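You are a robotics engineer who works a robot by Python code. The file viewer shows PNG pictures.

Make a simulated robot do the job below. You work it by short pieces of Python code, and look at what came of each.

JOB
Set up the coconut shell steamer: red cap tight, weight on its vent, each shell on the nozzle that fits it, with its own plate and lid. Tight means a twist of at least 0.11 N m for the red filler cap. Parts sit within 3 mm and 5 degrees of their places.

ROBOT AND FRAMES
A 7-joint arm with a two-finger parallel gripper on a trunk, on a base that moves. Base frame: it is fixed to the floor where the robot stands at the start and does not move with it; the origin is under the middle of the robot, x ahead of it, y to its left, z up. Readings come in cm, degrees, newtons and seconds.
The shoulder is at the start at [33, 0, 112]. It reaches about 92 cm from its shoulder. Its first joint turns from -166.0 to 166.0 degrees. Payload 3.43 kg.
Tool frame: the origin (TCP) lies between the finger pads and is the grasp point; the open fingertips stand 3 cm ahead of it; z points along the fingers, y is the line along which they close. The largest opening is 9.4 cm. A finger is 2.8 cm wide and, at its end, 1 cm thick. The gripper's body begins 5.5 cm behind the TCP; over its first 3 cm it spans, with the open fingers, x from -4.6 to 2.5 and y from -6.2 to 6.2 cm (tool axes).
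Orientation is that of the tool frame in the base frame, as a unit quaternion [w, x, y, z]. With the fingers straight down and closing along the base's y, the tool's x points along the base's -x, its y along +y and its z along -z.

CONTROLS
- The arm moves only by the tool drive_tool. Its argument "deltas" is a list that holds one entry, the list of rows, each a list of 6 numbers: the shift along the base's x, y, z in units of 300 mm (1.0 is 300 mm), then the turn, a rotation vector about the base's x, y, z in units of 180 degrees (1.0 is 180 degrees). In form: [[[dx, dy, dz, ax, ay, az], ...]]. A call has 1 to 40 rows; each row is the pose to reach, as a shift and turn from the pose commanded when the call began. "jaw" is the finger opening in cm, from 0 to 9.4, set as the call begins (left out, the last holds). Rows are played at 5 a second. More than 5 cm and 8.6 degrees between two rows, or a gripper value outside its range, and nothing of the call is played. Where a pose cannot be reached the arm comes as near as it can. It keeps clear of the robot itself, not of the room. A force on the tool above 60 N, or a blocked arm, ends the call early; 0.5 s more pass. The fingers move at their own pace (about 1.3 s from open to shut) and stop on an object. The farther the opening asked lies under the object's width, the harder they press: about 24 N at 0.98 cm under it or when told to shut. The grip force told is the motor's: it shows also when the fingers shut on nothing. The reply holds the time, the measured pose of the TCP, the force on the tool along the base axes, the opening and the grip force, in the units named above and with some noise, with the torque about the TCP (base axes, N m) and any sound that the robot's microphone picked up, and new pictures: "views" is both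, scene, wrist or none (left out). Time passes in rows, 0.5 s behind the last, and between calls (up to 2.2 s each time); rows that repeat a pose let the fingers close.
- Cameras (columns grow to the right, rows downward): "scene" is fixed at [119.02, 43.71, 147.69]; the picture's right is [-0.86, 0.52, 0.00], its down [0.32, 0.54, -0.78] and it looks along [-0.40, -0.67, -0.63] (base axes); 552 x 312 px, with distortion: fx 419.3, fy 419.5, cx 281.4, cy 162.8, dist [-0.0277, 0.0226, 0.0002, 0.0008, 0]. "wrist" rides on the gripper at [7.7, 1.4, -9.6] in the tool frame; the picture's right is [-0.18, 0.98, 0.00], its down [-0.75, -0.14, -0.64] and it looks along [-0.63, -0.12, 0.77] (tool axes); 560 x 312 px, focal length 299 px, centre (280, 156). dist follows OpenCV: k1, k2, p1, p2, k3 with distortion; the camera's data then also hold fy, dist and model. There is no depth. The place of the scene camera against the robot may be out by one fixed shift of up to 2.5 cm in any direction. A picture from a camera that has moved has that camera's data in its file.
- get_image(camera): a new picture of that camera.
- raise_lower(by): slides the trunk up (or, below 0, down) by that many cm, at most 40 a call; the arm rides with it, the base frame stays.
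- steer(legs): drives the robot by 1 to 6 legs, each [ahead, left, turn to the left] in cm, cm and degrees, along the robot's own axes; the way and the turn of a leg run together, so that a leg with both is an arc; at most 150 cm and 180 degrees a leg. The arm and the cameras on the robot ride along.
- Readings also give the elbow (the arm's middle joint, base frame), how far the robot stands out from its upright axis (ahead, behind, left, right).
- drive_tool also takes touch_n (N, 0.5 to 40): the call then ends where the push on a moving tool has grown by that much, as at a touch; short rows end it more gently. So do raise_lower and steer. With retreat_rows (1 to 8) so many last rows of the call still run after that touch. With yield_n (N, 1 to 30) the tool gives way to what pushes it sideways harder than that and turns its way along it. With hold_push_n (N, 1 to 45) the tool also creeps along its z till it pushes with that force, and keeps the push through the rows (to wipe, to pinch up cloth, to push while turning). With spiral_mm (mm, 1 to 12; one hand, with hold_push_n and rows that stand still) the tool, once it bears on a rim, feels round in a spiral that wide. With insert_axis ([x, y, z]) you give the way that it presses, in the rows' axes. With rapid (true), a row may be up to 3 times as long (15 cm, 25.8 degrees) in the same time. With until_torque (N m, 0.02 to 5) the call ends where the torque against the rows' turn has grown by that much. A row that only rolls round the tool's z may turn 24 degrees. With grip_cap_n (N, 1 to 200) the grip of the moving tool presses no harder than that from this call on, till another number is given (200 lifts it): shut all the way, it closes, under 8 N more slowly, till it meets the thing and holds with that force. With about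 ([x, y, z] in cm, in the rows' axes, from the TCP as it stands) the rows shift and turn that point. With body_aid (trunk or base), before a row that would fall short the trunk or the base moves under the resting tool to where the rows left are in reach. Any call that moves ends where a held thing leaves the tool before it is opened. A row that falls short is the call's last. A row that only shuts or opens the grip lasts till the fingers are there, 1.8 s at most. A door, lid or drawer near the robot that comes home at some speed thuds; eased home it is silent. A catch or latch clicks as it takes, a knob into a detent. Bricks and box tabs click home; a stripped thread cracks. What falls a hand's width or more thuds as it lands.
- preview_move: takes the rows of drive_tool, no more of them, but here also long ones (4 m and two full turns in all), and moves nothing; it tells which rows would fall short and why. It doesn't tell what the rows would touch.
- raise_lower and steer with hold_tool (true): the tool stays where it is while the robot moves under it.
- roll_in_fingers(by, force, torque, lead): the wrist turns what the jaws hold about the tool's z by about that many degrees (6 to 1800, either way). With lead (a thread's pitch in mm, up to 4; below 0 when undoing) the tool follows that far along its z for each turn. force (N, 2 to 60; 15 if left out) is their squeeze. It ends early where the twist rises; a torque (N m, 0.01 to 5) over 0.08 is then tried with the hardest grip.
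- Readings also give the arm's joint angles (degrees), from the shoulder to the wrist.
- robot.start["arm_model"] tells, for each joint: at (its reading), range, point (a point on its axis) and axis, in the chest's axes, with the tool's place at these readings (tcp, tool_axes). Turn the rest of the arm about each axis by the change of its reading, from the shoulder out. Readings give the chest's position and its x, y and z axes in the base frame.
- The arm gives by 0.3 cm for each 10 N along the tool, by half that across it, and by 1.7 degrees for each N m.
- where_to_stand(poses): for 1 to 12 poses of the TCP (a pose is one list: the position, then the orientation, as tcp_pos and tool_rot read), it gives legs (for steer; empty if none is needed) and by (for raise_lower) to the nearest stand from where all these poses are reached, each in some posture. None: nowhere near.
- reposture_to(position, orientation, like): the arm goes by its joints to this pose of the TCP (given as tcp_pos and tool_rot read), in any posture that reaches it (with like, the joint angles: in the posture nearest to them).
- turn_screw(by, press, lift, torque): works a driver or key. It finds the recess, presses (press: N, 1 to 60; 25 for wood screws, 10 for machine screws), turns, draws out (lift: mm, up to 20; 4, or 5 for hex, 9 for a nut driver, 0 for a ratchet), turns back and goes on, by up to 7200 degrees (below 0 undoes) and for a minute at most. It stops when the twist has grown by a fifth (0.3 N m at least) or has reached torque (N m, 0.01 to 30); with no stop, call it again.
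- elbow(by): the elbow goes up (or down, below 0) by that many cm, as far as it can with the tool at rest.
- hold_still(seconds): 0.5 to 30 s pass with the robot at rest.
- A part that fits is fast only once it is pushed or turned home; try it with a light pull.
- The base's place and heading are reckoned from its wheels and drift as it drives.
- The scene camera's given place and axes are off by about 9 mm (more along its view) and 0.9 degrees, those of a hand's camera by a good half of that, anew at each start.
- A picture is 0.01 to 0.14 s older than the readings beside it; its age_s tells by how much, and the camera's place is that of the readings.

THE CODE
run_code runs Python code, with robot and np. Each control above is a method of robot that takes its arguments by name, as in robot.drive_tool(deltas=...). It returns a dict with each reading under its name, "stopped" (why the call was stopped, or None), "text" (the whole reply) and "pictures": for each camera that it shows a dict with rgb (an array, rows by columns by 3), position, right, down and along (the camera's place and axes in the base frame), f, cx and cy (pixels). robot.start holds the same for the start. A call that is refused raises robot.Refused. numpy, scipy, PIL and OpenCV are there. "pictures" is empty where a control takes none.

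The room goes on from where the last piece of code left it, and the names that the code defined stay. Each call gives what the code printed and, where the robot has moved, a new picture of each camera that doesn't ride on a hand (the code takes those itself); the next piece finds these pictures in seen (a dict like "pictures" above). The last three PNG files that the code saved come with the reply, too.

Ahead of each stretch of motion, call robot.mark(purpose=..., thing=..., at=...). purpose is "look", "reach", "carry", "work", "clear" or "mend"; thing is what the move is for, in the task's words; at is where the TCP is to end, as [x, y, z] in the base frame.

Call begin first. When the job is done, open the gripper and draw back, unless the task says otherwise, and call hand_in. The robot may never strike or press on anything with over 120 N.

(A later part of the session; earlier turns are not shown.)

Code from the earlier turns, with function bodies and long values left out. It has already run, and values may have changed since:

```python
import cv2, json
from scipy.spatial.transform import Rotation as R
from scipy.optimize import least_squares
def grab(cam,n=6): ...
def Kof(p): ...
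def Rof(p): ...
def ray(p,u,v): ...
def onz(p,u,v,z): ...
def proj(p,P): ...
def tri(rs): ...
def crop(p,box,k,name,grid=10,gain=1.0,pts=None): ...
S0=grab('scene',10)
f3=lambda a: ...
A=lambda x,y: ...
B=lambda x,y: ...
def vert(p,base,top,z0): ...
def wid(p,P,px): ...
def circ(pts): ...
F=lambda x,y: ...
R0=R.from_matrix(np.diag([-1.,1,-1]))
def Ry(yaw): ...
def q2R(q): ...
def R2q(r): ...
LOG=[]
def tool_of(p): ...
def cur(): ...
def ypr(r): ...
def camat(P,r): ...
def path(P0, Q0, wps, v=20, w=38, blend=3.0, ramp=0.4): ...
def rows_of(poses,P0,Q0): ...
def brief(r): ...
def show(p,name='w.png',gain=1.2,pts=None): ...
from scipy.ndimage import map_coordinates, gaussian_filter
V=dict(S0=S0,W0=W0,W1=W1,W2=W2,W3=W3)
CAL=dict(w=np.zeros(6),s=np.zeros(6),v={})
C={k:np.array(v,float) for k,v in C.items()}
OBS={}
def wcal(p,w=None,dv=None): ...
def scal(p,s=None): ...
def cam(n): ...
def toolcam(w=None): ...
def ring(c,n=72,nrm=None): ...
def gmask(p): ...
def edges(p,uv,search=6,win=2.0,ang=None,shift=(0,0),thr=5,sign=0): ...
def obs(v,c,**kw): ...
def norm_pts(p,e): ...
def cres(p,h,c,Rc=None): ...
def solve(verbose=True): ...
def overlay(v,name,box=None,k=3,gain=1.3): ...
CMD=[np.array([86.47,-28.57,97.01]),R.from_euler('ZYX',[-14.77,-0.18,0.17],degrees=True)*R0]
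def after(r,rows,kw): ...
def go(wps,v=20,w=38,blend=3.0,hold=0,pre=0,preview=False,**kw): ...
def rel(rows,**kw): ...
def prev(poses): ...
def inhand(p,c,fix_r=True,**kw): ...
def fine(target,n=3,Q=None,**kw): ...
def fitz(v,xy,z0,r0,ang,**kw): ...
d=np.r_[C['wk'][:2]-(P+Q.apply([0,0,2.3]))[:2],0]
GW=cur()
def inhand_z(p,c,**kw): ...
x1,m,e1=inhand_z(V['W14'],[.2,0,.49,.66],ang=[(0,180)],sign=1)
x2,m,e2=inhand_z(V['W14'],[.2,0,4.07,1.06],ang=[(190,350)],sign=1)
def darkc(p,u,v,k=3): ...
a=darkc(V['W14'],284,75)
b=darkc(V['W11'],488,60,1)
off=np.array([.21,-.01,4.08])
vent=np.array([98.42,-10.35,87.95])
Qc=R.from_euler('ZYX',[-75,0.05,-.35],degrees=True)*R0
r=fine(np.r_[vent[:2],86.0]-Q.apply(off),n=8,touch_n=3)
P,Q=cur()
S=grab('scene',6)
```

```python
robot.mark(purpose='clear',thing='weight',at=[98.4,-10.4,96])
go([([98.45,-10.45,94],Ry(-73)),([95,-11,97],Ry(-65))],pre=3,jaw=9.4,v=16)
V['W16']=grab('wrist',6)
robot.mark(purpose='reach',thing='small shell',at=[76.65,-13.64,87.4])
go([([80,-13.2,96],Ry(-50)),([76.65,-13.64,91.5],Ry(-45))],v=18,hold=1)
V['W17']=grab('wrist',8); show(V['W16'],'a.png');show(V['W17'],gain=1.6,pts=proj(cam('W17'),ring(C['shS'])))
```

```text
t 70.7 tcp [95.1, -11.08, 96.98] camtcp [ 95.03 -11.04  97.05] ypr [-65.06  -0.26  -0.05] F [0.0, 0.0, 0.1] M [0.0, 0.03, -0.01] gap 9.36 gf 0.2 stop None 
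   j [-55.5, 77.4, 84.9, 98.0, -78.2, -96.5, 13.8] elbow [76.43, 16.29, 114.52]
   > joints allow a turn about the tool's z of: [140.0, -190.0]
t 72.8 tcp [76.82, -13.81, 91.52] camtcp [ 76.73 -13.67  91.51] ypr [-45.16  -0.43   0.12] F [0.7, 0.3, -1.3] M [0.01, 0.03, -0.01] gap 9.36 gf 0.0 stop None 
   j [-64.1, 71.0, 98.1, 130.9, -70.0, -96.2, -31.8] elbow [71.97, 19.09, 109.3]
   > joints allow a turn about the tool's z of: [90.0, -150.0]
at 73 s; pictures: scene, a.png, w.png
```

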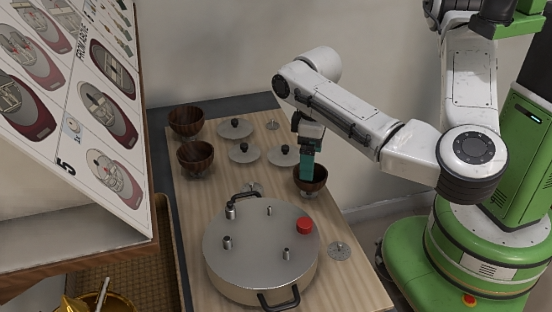

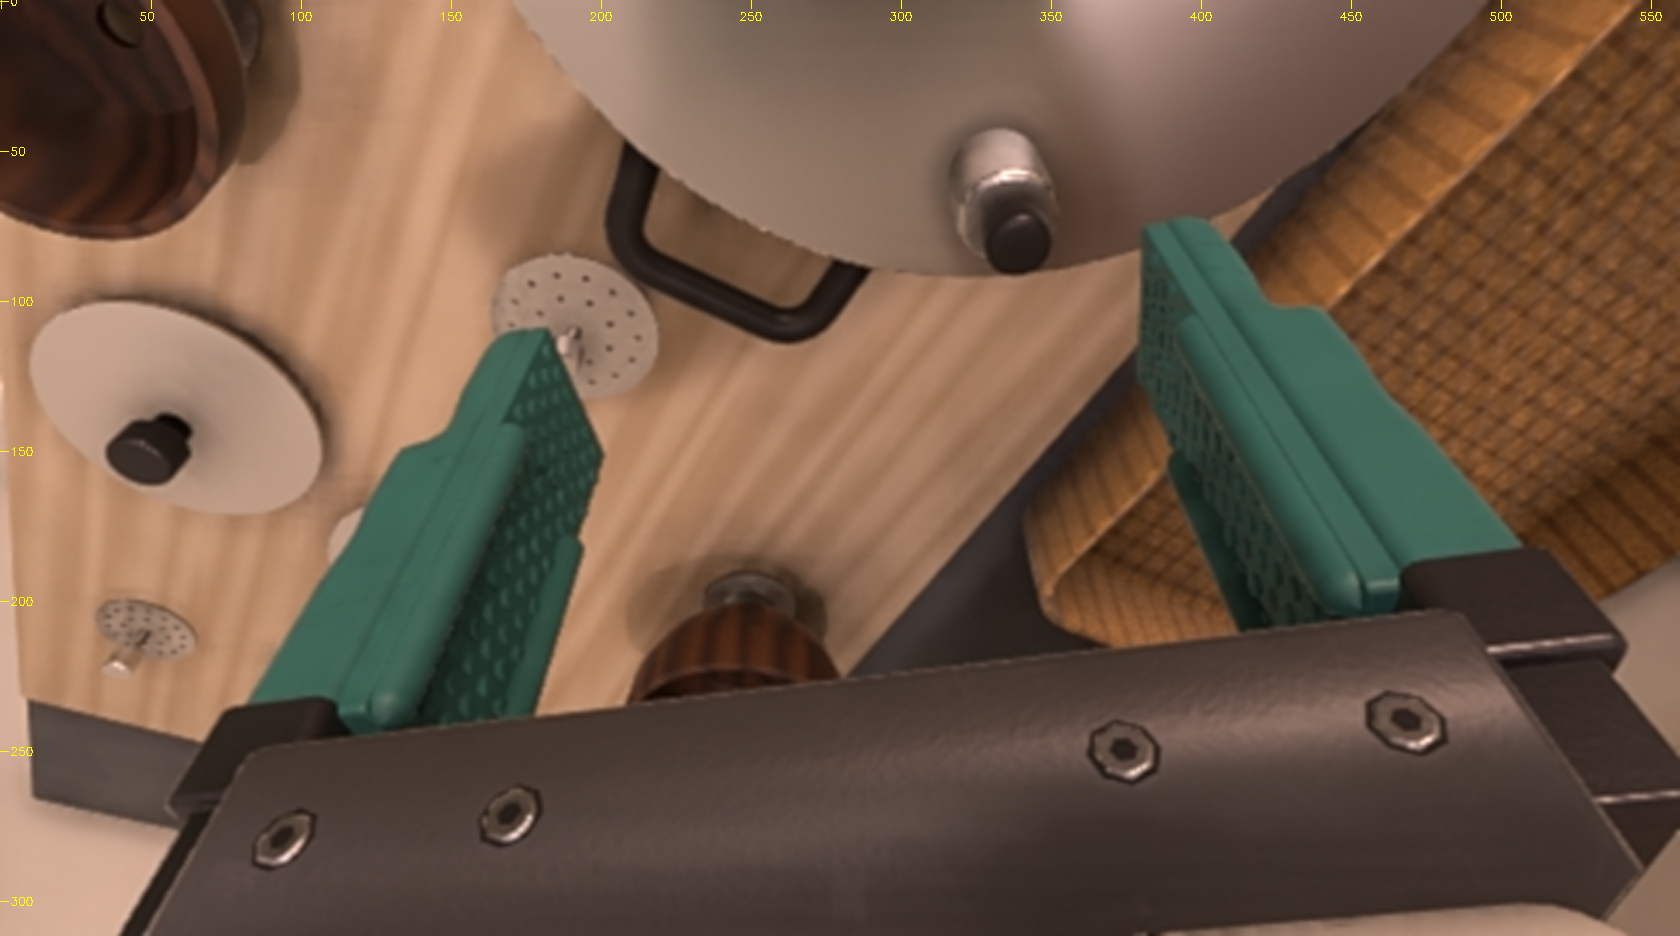

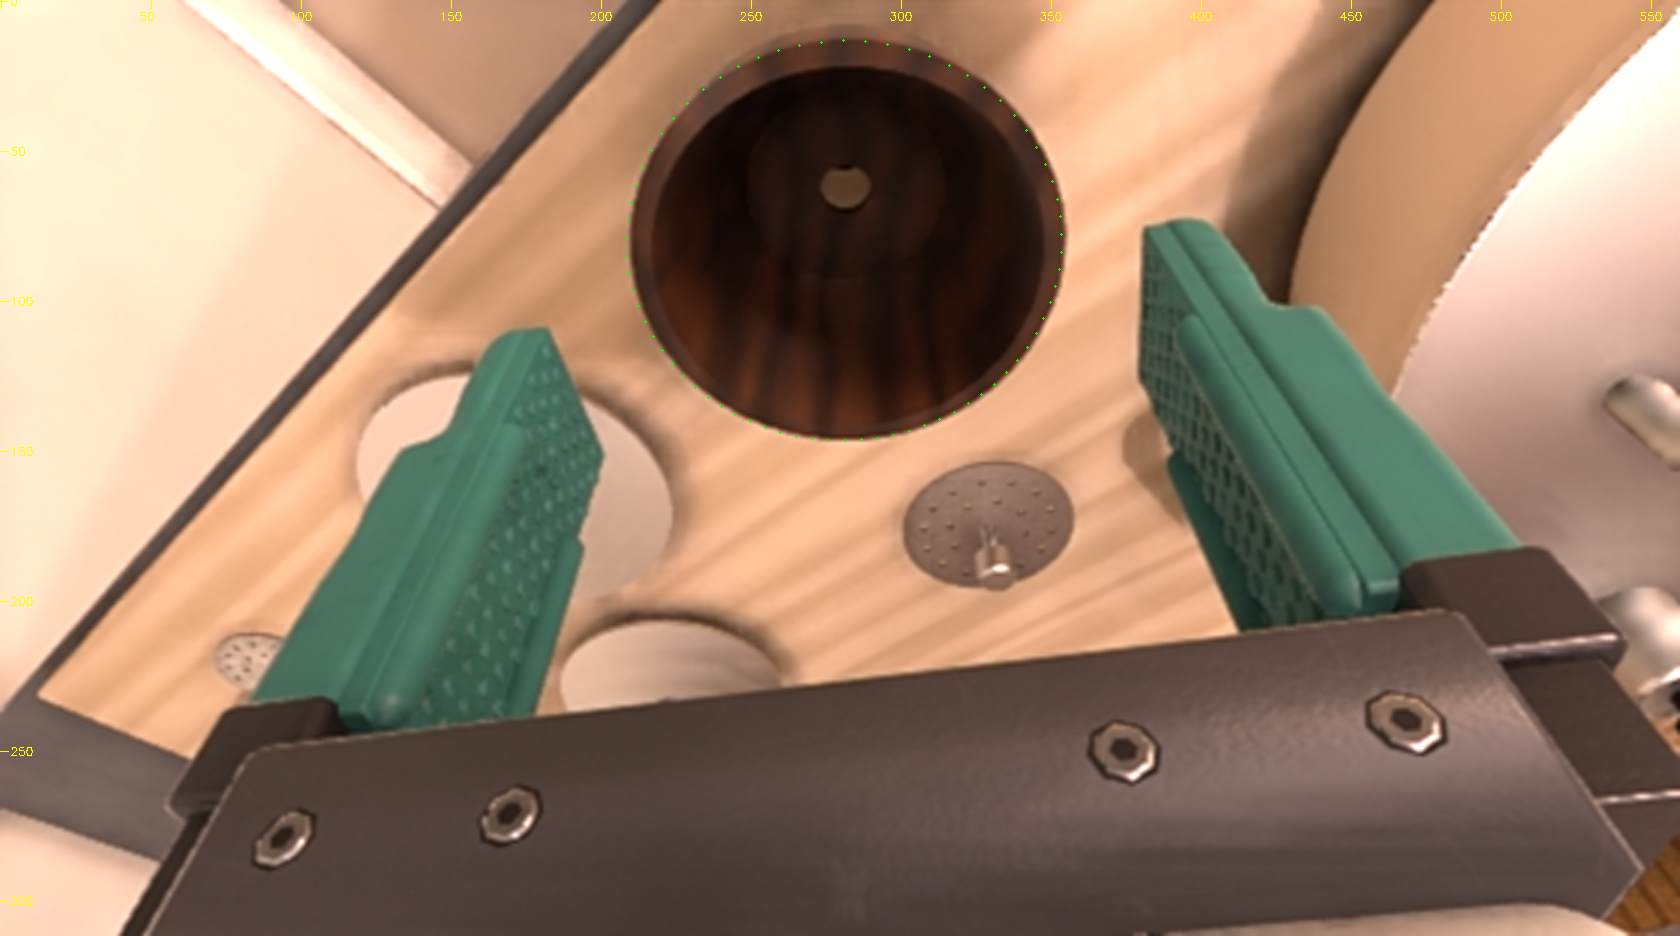

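```python
obs('W17','shS',search=2,ang=[(-10,190)],sign=1);obs('W17','plL',search=3);obs('W15','nS',search=3,win=1.2,sign=1);obs('W15','lidM',search=3);obs('W15','pot',search=2,thr=6)
C['inS']=np.r_[C['shS'][:3],3.68]
for v in ('W17','W2','W11'): obs(v,'inS',search=2,sign=1,thr=3)
P,_=vert(cam('W17'),F(845,187),F(845,187),80)
o,r=ray(cam('W17'),*F(845,189)); t=np.dot(C['shS'][:2]-o[:2],r[:2])/np.dot(r[:2],r[:2]); C['hS']=np.r_[o+r*t,.55];print(C['hS'])
for v in ('W17','W2'): obs(v,'hS',search=3,sign=-1,thr=3,win=1.5)
solve(False)
overlay('W17','a.png',(200,5,365,155),7,gain=3.5)
crop(V['W3'],(215,110,330,215),9,'b.png',gain=3)
```

```text
[ 76.71 -13.6   81.85   0.55]

w [ 0.26 -0.2  -0.17 -0.36  0.36 -0.37] sd [0.02 0.02 0.07 0.04 0.04 0.06] 
s [1.23 2.14 1.31 0.6  0.14 0.31]
cap [ 89.67 -27.85  80.86   1.59] [0.03 0.02 0.07 0.01]
hS [ 76.68 -13.66  81.72   0.5 ] [0.02 0.02 0.07 0.01]
inS [ 76.66 -13.64  85.78   3.68] [0.02 0.02 0.07 0.01]
lidL [ 80.41 -46.54  80.     5.31] [0.04 0.04 0.08 0.01]
lidM [ 74.41 -28.5   80.01   4.82] [0.03 0.02 0.07 0.01]
lidS [ 83.25 -34.88  80.01   4.32] [0.03 0.03 0.07 0.01]
nM [94.12  4.41 88.43  0.43] [0.02 0.02 0.07 0.  ]
nS [91.42 -6.63 88.47  0.23] [0.02 0.03 0.08 0.  ]
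neck [87.42  0.17 87.44  0.86] [0.02 0.02 0.07 0.  ]
plL [ 88.05 -21.52  79.32   2.92] [0.02 0.02 0.07 0.01]
plM [80.88  4.07 79.33  2.52] [0.02 0.02 0.07 0.01]
plS [ 69.93 -42.95  79.29   2.14] [0.04 0.04 0.07 0.01]
pot [95.99 -1.9  86.13 11.38] [0.02 0.02 0.07 0.01]
shS [ 76.67 -13.64  85.72   4.1 ] [0.02 0.02 0.07 0.01]
wk [77.82 -6.72 82.82  0.65] [0.02 0.02 0.07 0.01]
at 73 s; pictures: a.png, b.png
```

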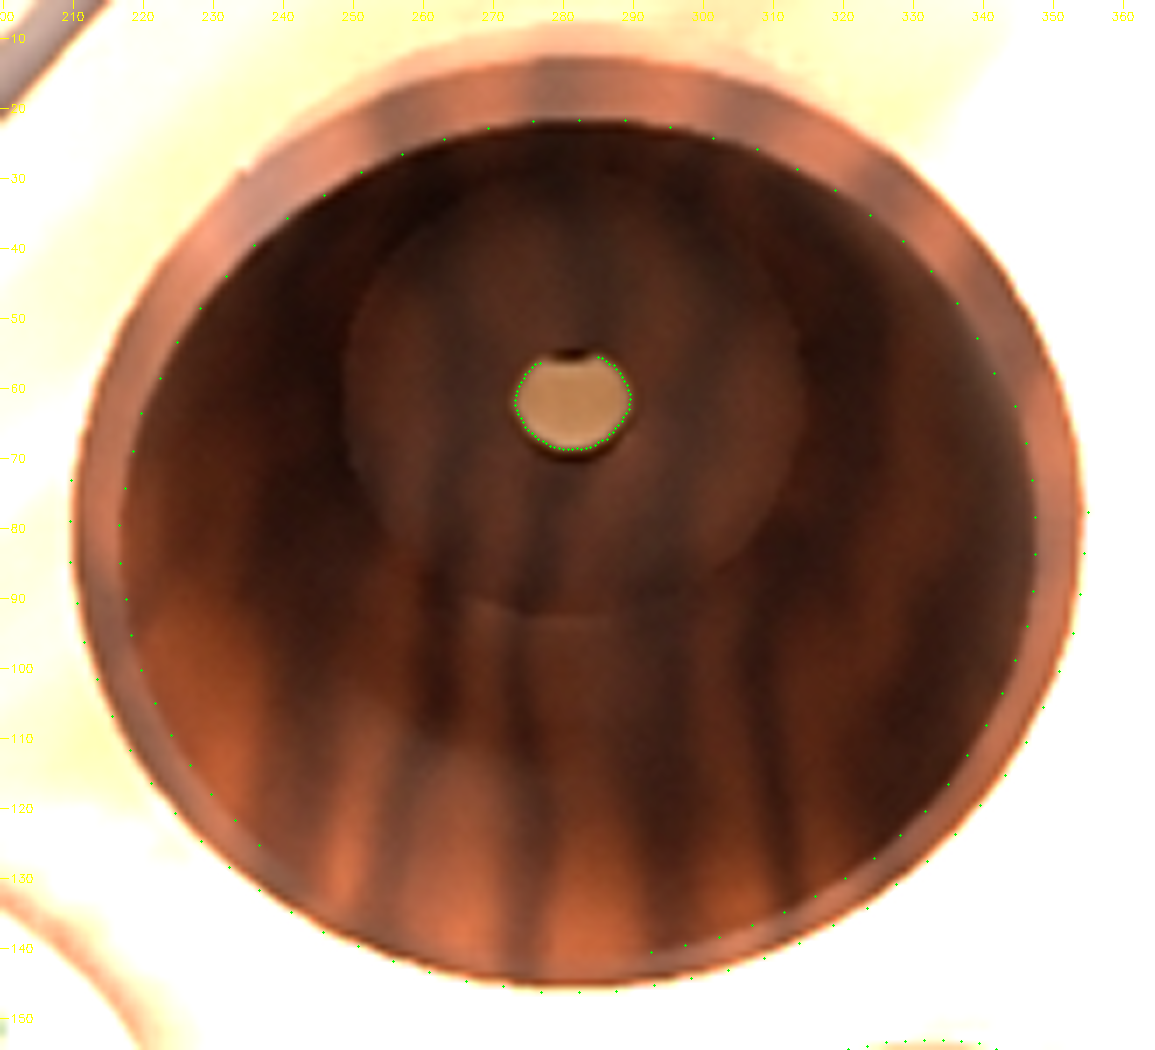

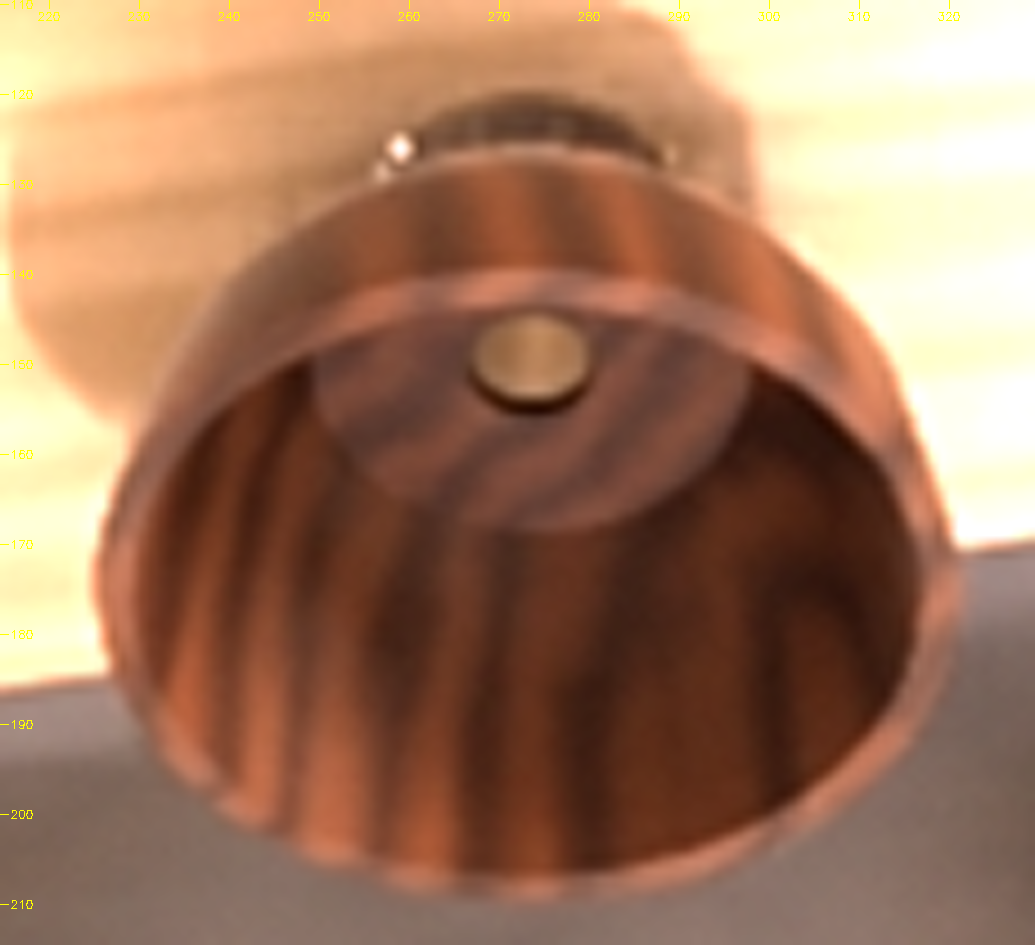

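```python
def lvl(yaw):
    # commanded orientation that should give a level tool
    return Ry(yaw)
P,Q=cur(); CMD[:]=[P,Q]
go([([76.67,-13.64,87.3],Ry(-45))],v=9)
r=rel([[0,0,0]],jaw=0,grip_cap_n=18)
V['W18']=grab('wrist',6); GS=cur(); show(V['W18'],'a.png',gain=1.6)
if 7.7<r['finger_gap']<8.4:
    robot.mark(purpose='carry',thing='small shell',at=[91.42,-6.63,94.2])
    go([([76.9,-13.5,98.8],Ry(-45)),([91.42,-6.63,98.8],Ry(-40)),([91.42,-6.63,97.3],Ry(-40))],v=16,blend=3,hold=2)
    V['W19']=grab('wrist',8); show(V['W19'],gain=1.6)
    V['S19']=grab('scene',8); crop(V['S19'],(215,130,335,240),8,'s.png',gain=1.4)
```

```text
t 74.0 tcp [76.59, -13.69, 87.22] camtcp [ 76.51 -13.61  87.38] ypr [-44.79   0.08  -0.04] F [0.6, -0.3, 0.5] M [0.03, 0.03, 0.01] gap 9.36 gf 0.0 stop None 
   j [-65.4, 68.1, 103.7, 128.3, -64.7, -93.5, -30.1] elbow [70.85, 18.94, 107.39]
   > joints allow a turn about the tool's z of: [100.0, -150.0]
t 75.3 tcp [76.64, -13.68, 87.21] camtcp [ 76.66 -13.56  87.38] ypr [-44.72   0.18  -0.11] F [-0.1, 0.5, 0.4] M [0.03, -0.02, -0.01] gap 8.03 gf 16.4 stop None 
   j [-65.4, 68.1, 103.6, 128.1, -64.7, -93.5, -29.9] elbow [70.85, 18.94, 107.39]
   > mean force: [-0.11, 0.13, -0.01]
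   > joints allow a turn about the tool's z of: [100.0, -150.0]
t 78.3 tcp [91.46, -6.67, 97.13] camtcp [91.43 -6.58 97.2 ] ypr [-40.1    0.31  -0.25] F [-0.9, 0.4, -0.8] M [0.02, -0.02, -0.01] gap 8.03 gf 16.0 stop None 
   j [-64.5, 80.8, 88.8, 105.7, -81.6, -93.8, -10.8] elbow [72.77, 20.61, 116.36]
   > mean force: [0.15, -0.09, -1.23]
   > joints allow a turn about the tool's z of: [50.0, -160.0]
at 78 s; pictures: scene, a.png, w.png, s.png
```

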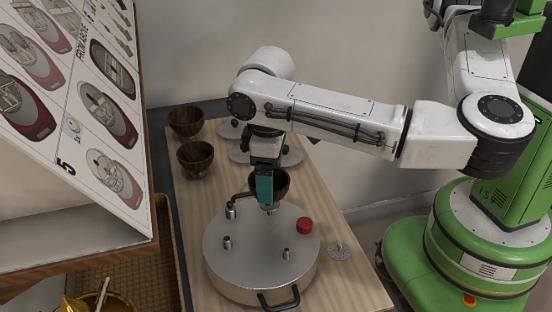

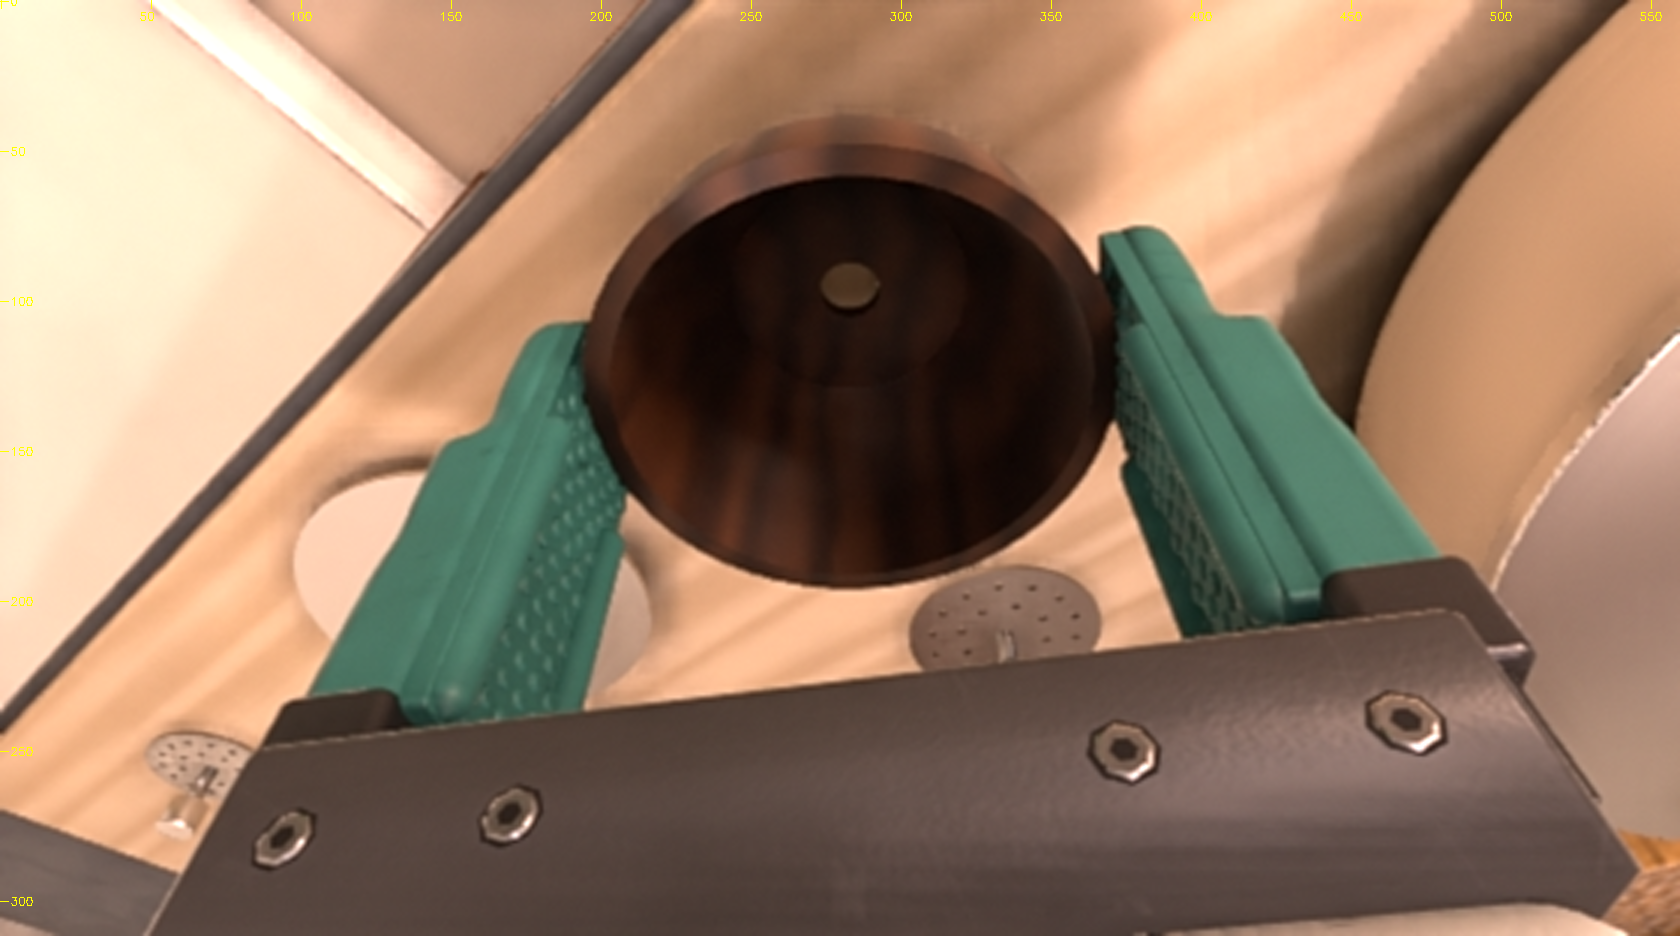

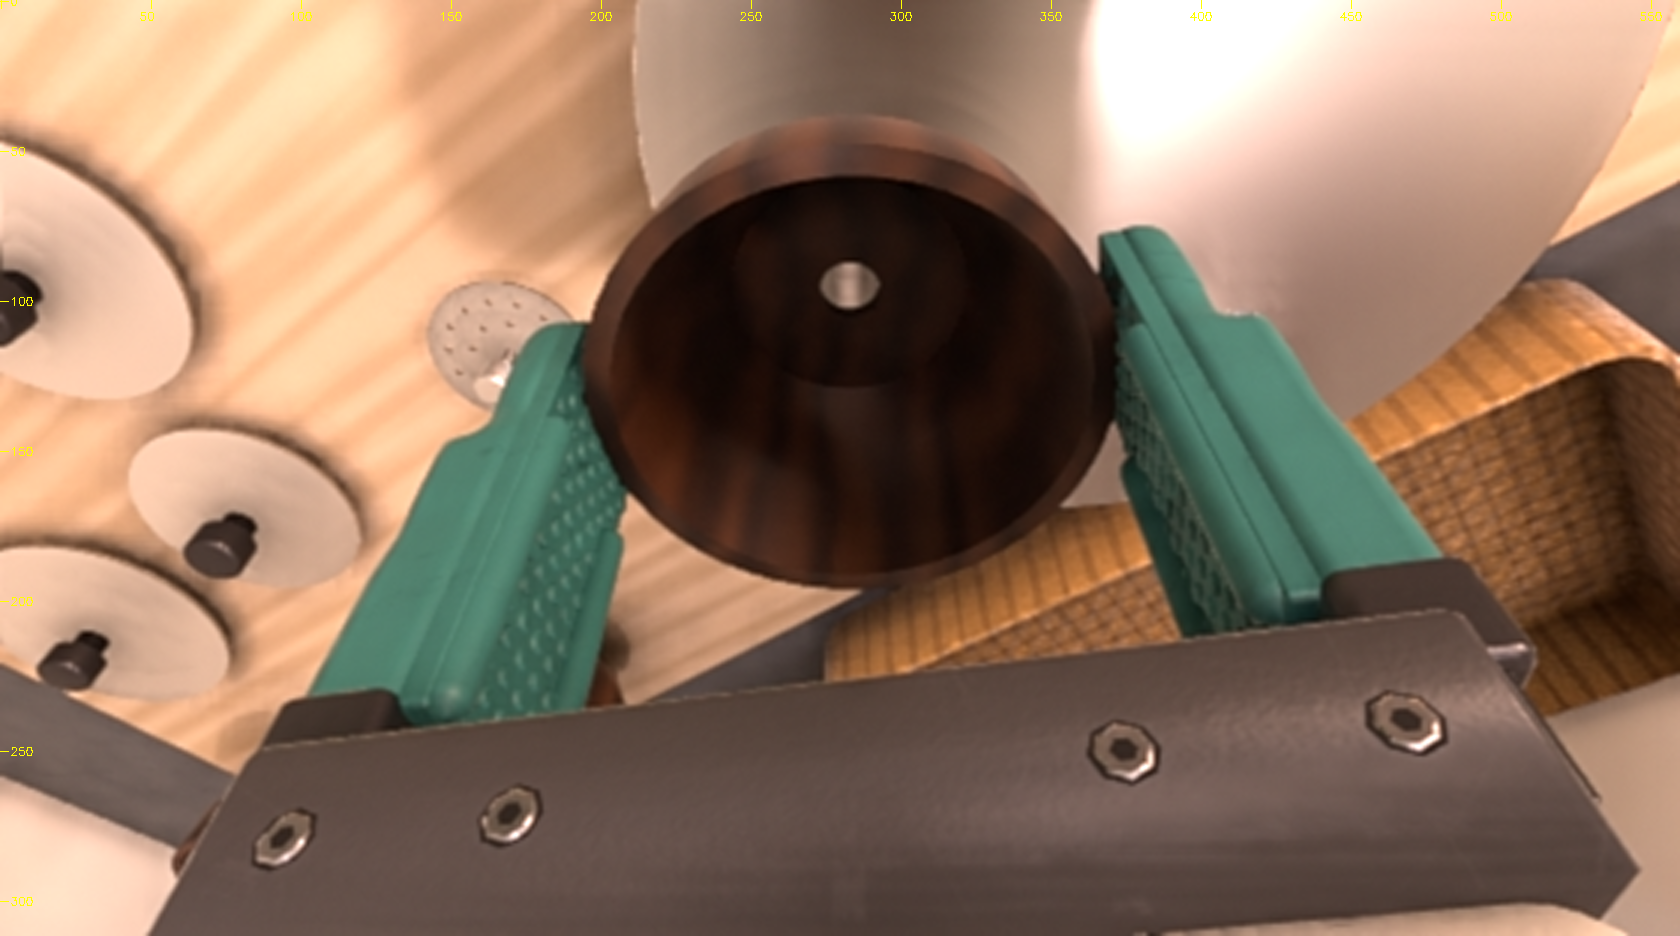

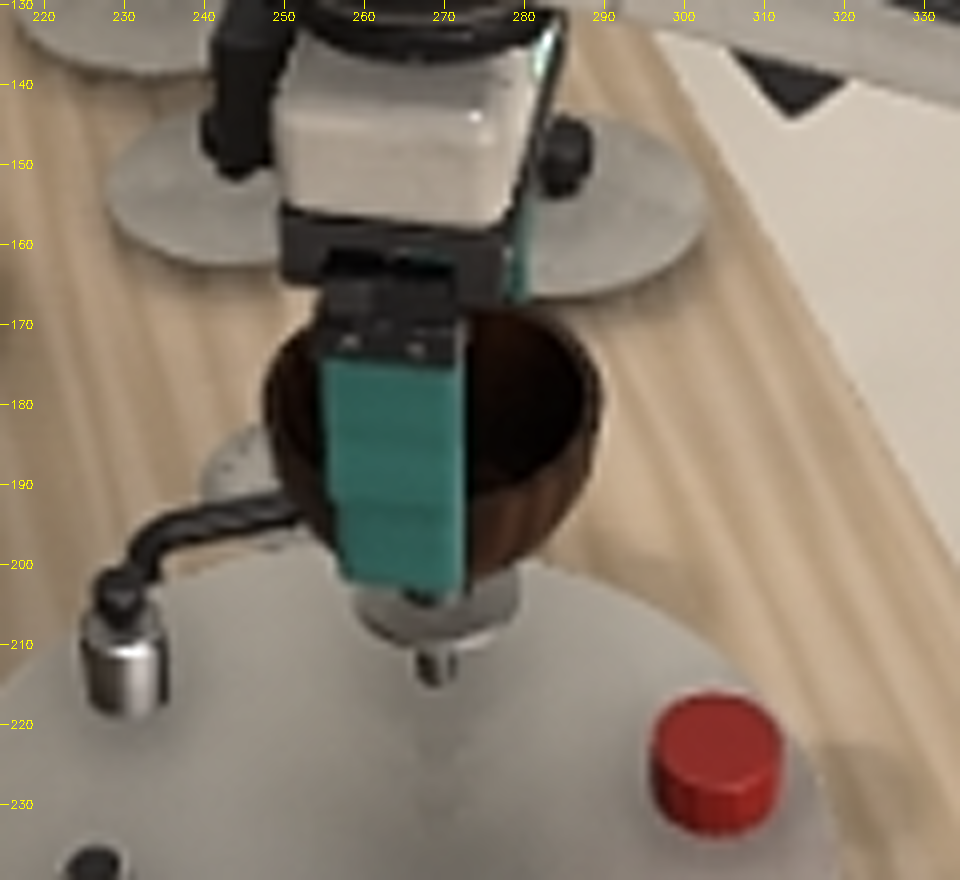

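```python
off=GS[1].inv().apply(np.array([76.67,-13.645,79.22])-GS[0]); print('foot in tool',off)
x1,m,e=inhand_z(V['W19'],[0,0,1.61,3.68],sign=1,thr=3,search=3);print(x1,m)
x2,m,e=inhand_z(V['W19'],[0,0,5.64,.51],sign=-1,thr=3,search=3);print(x2,m)
off[:2]=(off[:2]+x2[:2])/2
P,Q=cur(); print('foot',P+Q.apply(off),'nozzle',C['nS'])
r=fine(np.r_[C['nS'][:2],85.85]-Q.apply(off),n=10,touch_n=4)
P,Q=cur(); print('foot',P+Q.apply(off))
V['W20']=grab('wrist',4); show(V['W20'],gain=1.6)
S=grab('scene',6); crop(S,(215,130,335,240),8,'s.png',gain=1.4)
```

```text
foot in tool [-0.09 -0.04  8.16]
[-0.11 -0.01  3.71] 0.07537224584557277
[-0.12  0.01  0.51] 0.37087507947100373
foot [91.44 -6.66 89.05] nozzle [91.42 -6.63 88.47  0.23]
t 81.3 tcp [91.47, -6.58, 94.07] camtcp [91.41 -6.49 94.33] ypr [-40.04   0.19  -0.2 ] F [0.1, -1.4, -0.2] M [-0.05, 0.0, -0.03] gap 8.03 gf 16.7 stop stopped in row 11: the force on the tool changed by as much as was asked; the commanded pose now lies on the row's line, as far along as the tool got 
   j [-64.9, 78.1, 91.2, 105.1, -78.5, -92.1, -10.0] elbow [72.41, 20.4, 114.24]
   > joints allow a turn about the tool's z of: [90.0, -170.0]
   > stopped in row 11: the force on the tool changed by as much as was asked; the commanded pose now lies on the row's line, as far along as the tool got
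foot [91.44 -6.57 86.17]
at 81 s; pictures: scene, w.png, s.png
```

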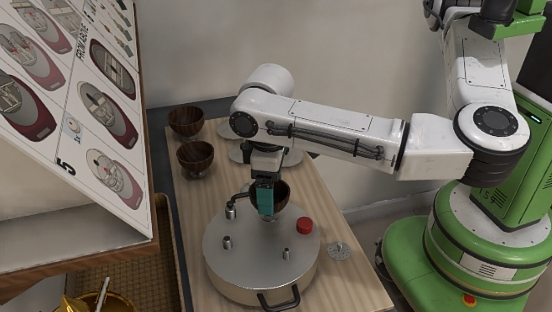

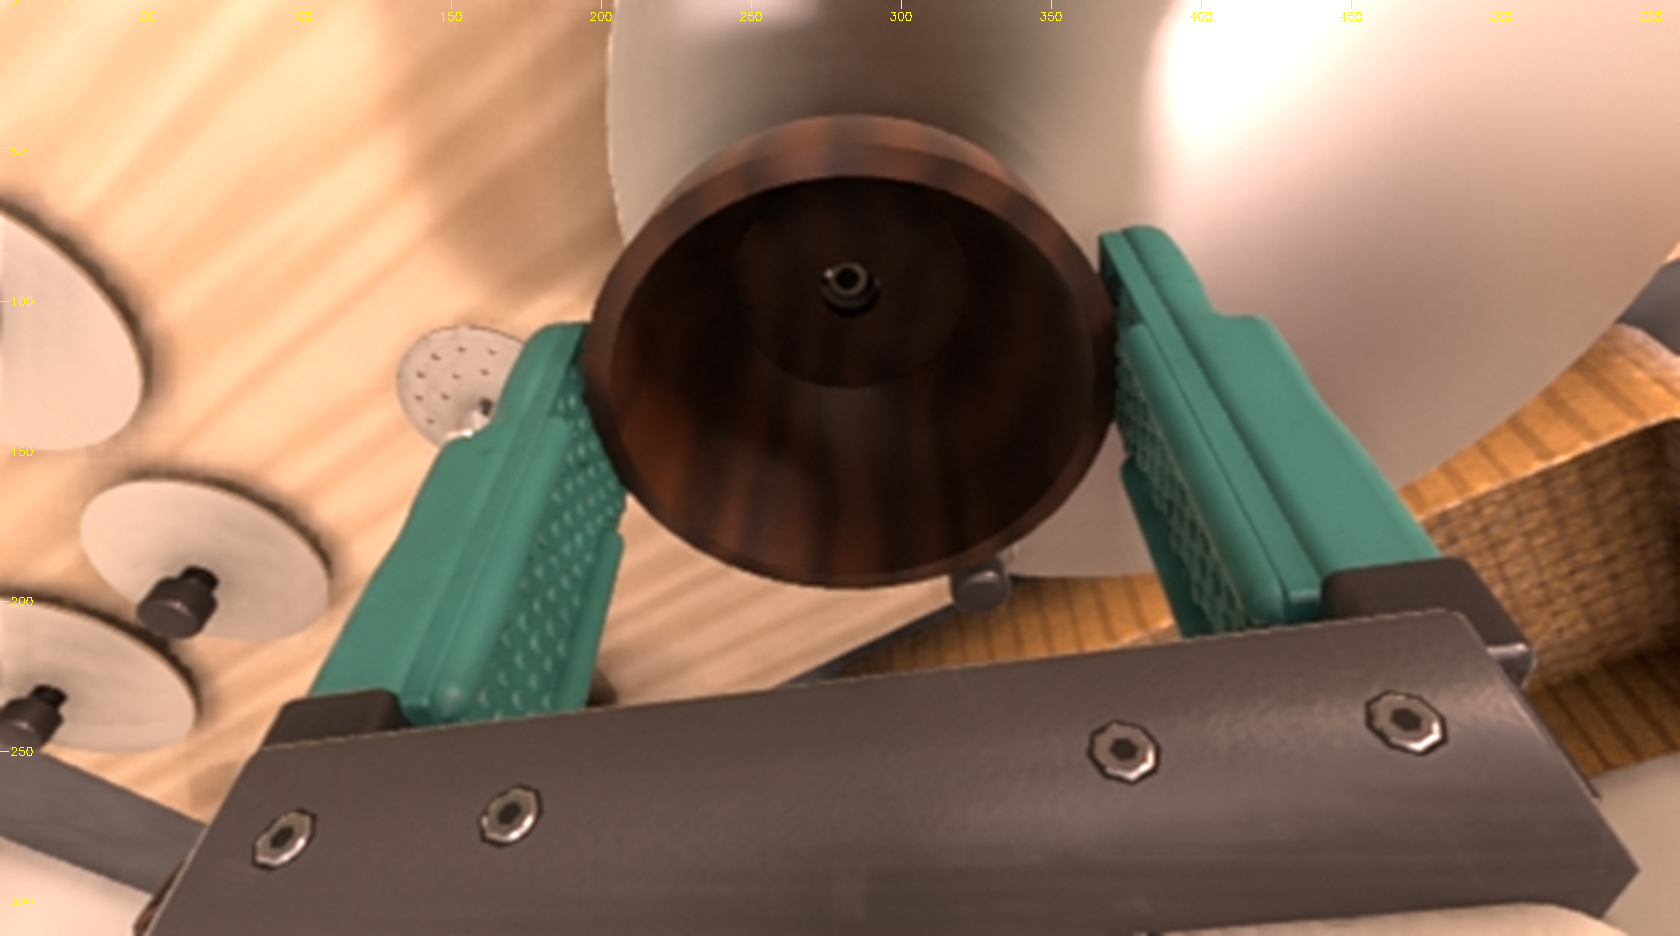

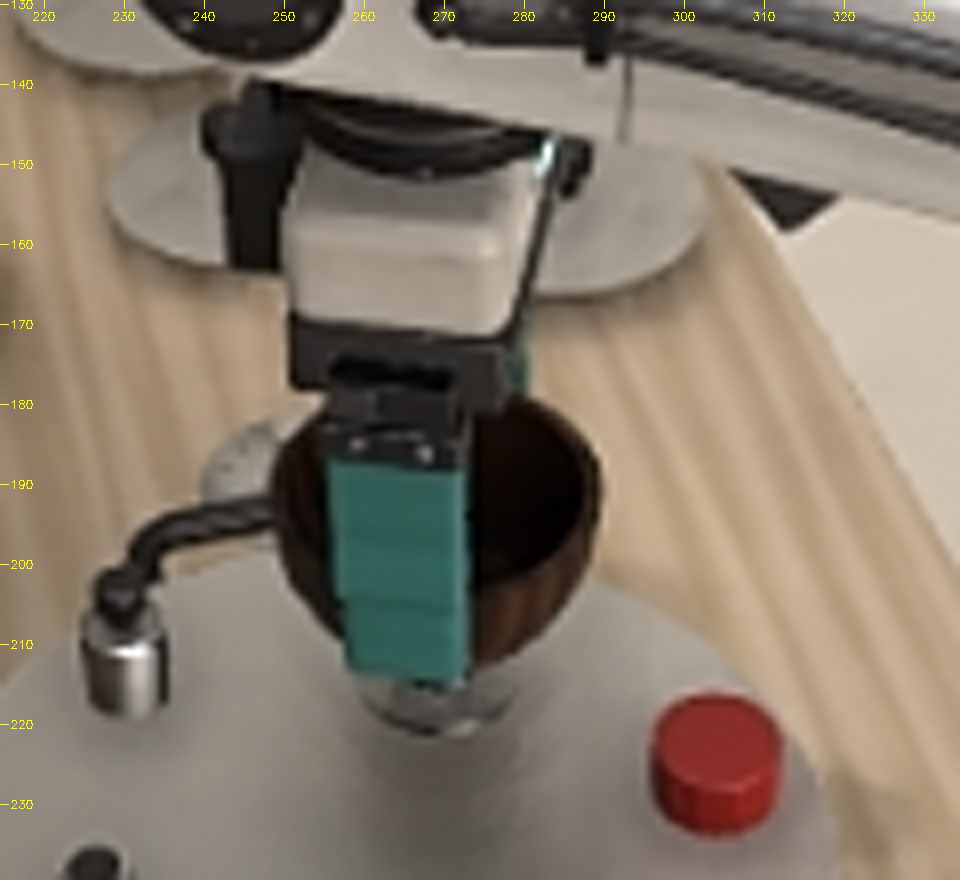

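```python
C['inM']=np.array([96.55,-34.3,86.2,4.18])
def fitc(name,views,r=None,z=None,**kw):
    # quick fit of one circle with the cameras held
    for it in range(2):
        k=dict(kw); 
        if it: k['search']=1.5
        for v in views: obs(v,name,**k)
        data=[(cam(v),norm_pts(V[v],e)) for (v,c),e in OBS.items() if c==name]
        o=least_squares(lambda x:np.concatenate([cres(p,h,x) for p,h in data]+[[0 if r is None else (x[3]-r)/.003,0 if z is None else (x[2]-z)/.003]]),C[name],loss='soft_l1',f_scale=.3); C[name]=o.x
    print(name,o.x,round(np.median(abs(o.fun)),2),[len(h) for p,h in data]); return o.x
fitc('inM',['W3','W2'],search=4,sign=1,thr=3)
robot.mark(purpose='clear',thing='small shell',at=[91.4,-6.6,98.5])
r=rel([[0,-.05,0]],jaw=9.4)
robot.mark(purpose='reach',thing='middle shell',at=[*C['inM'][:2],87.8])
go([([91.42,-6.6,99.5],Ry(-38)),([96,-31,97],Ry(-24)),([*C['inM'][:2],91.0],Ry(-20))],v=18,blend=2.5,hold=2)
V['W21']=grab('wrist',8);show(V['W21'],gain=1.6,pts=proj(cam('W21'),ring(C['inM'])))
```

```text
inM [ 96.8  -34.17  86.14   4.18] 0.17 [70, 61]
t 82.0 tcp [91.33, -6.74, 94.16] camtcp [91.35 -6.68 94.31] ypr [-40.19   0.21  -0.3 ] F [-0.1, 0.5, 0.1] M [-0.05, -0.03, 0.01] gap 9.41 gf 0.1 stop None 
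   j [-64.8, 78.1, 91.2, 105.1, -78.4, -92.1, -10.2] elbow [72.41, 20.4, 114.24]
   > joints allow a turn about the tool's z of: [90.0, -170.0]
t 85.1 tcp [96.84, -34.31, 90.99] camtcp [ 96.8  -34.27  91.12] ypr [-19.71   0.15   0.28] F [-0.1, 0.6, -0.2] M [-0.05, 0.0, 0.03] gap 9.41 gf 0.0 stop None 
   j [-21.2, 75.5, 86.8, 74.9, -75.0, -89.6, -43.7] elbow [84.74, -3.77, 112.88]
   > mean force: [0.14, -0.08, 0.18]
   > joints allow a turn about the tool's z of: [210.0, -130.0]
   > the forearm leant on something, up to 5 N
at 85 s; pictures: scene, w.png
```

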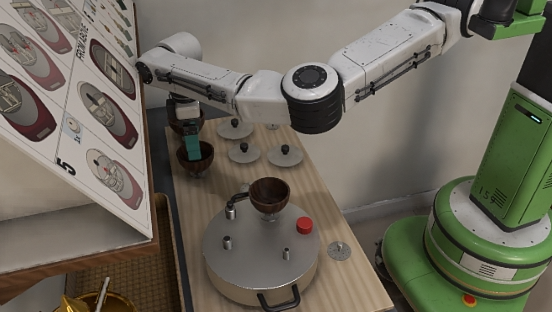

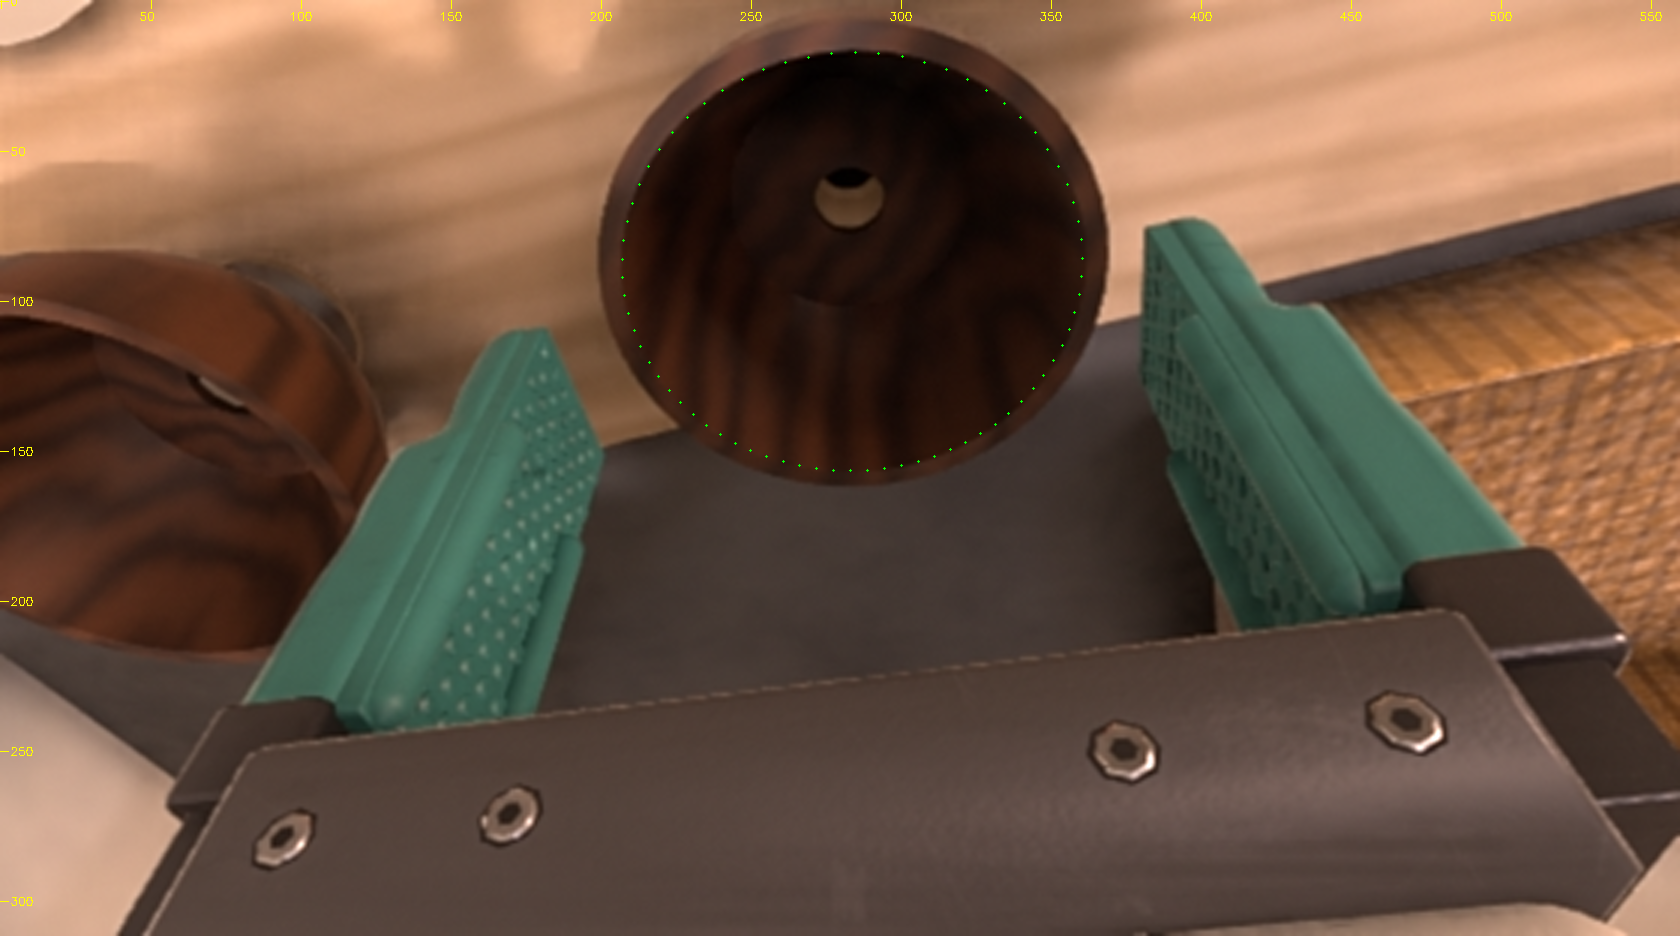

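```python
print(LOG[-1][0]['text'])
V['S21']=S=grab('scene',10); sc=cam('S21')
AM=robot.start['arm_model']
def fk(j,r=None):
    r=r or LOG[-1][0]
    pts=np.array(AM['point'],float);ax=np.array(AM['axis'],float);t=np.array(AM['tcp'],float);T=np.array(AM['tool_axes'],float)
    for i in range(7):
        Rr=R.from_rotvec(ax[i]/np.linalg.norm(ax[i])*np.radians(j[i]-AM['at'][i]));p=pts[i].copy()
        pts[i+1:]=Rr.apply(pts[i+1:]-p)+p if i<6 else pts[i+1:]; ax[i+1:]=Rr.apply(ax[i+1:]) if i<6 else ax[i+1:]; t=Rr.apply(t-p)+p;T=Rr.apply(T)
    Cx=np.array(r['chest axes']);c=np.array(r['chest position'])
    return pts@Cx+c,ax@Cx,t@Cx+c,T@Cx
pts,ax,t,T=fk(LOG[-1][0]['joint angles']);print(pts,ax[5],t)
line=np.array([pts[5]+k*ax[5] for k in range(-10,11)]); print(proj(sc,line[[0,10,20]]))
crop(S,(100,20,240,130),9,'a.png',gain=1.3,pts=proj(sc,line))
crop(S0,(100,20,240,130),9,'b.png',gain=1.3)
d=np.abs(S['rgb']/S['rgb'][:,:100].mean()-S0['rgb']/S0['rgb'][:,:100].mean())*600
crop(dict(rgb=np.concatenate([S['rgb'][:,:200]*1.3,d[:,:200]],1)),(0,0,400,312),4,'c.png',grid=50)
```

```text
time_s: 85.1
tcp_pos: [96.84, -34.31, 90.99]
tool_rot: [0.0, 0.171, 0.985, 0.003]
ft_force: [-0.1, 0.6, -0.2]
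mean force: [0.14, -0.08, 0.18]
moment: [-0.05, 0.0, 0.03]
finger_gap: 9.41
grasp_force: 0.0
joint angles: [-21.2, 75.5, 86.8, 74.9, -75.0, -89.6, -43.7]
elbow: [84.74, -3.77, 112.88]
joints allow a turn about the tool's z of: [210.0, -130.0]
the forearm leant on something, up to 5 N
trunk travel left (down, up): [-41.6, 19.4]
robot x, y, heading: [16.07, -1.26, -10.2]
stands out: [95.1, 45.0, 30.8, 30.7]
chest position: [48.62, -7.23, 121.87]
chest axes: [[0.985, -0.1724, -0.0001], [0.1724, 0.985, 0.0], [0.0001, 0.0, 1.0]]
[[ 48.6   -7.22 131.9 ]
 [ 48.6   -7.22 121.9 ]
 [ 59.17  -5.12 119.11]
 [ 84.62  -3.86 112.81]
 [ 92.57 -11.63 111.71]
 [ 96.85 -34.52 111.41]
 [ 96.85 -34.47 104.41]] [-0.89 -0.45 -0.  ] [ 96.85 -34.37  90.91]
[[142.21  72.48]
 [178.7   53.63]
 [210.12  37.47]]
at 85 s; pictures: a.png, b.png, c.png
```

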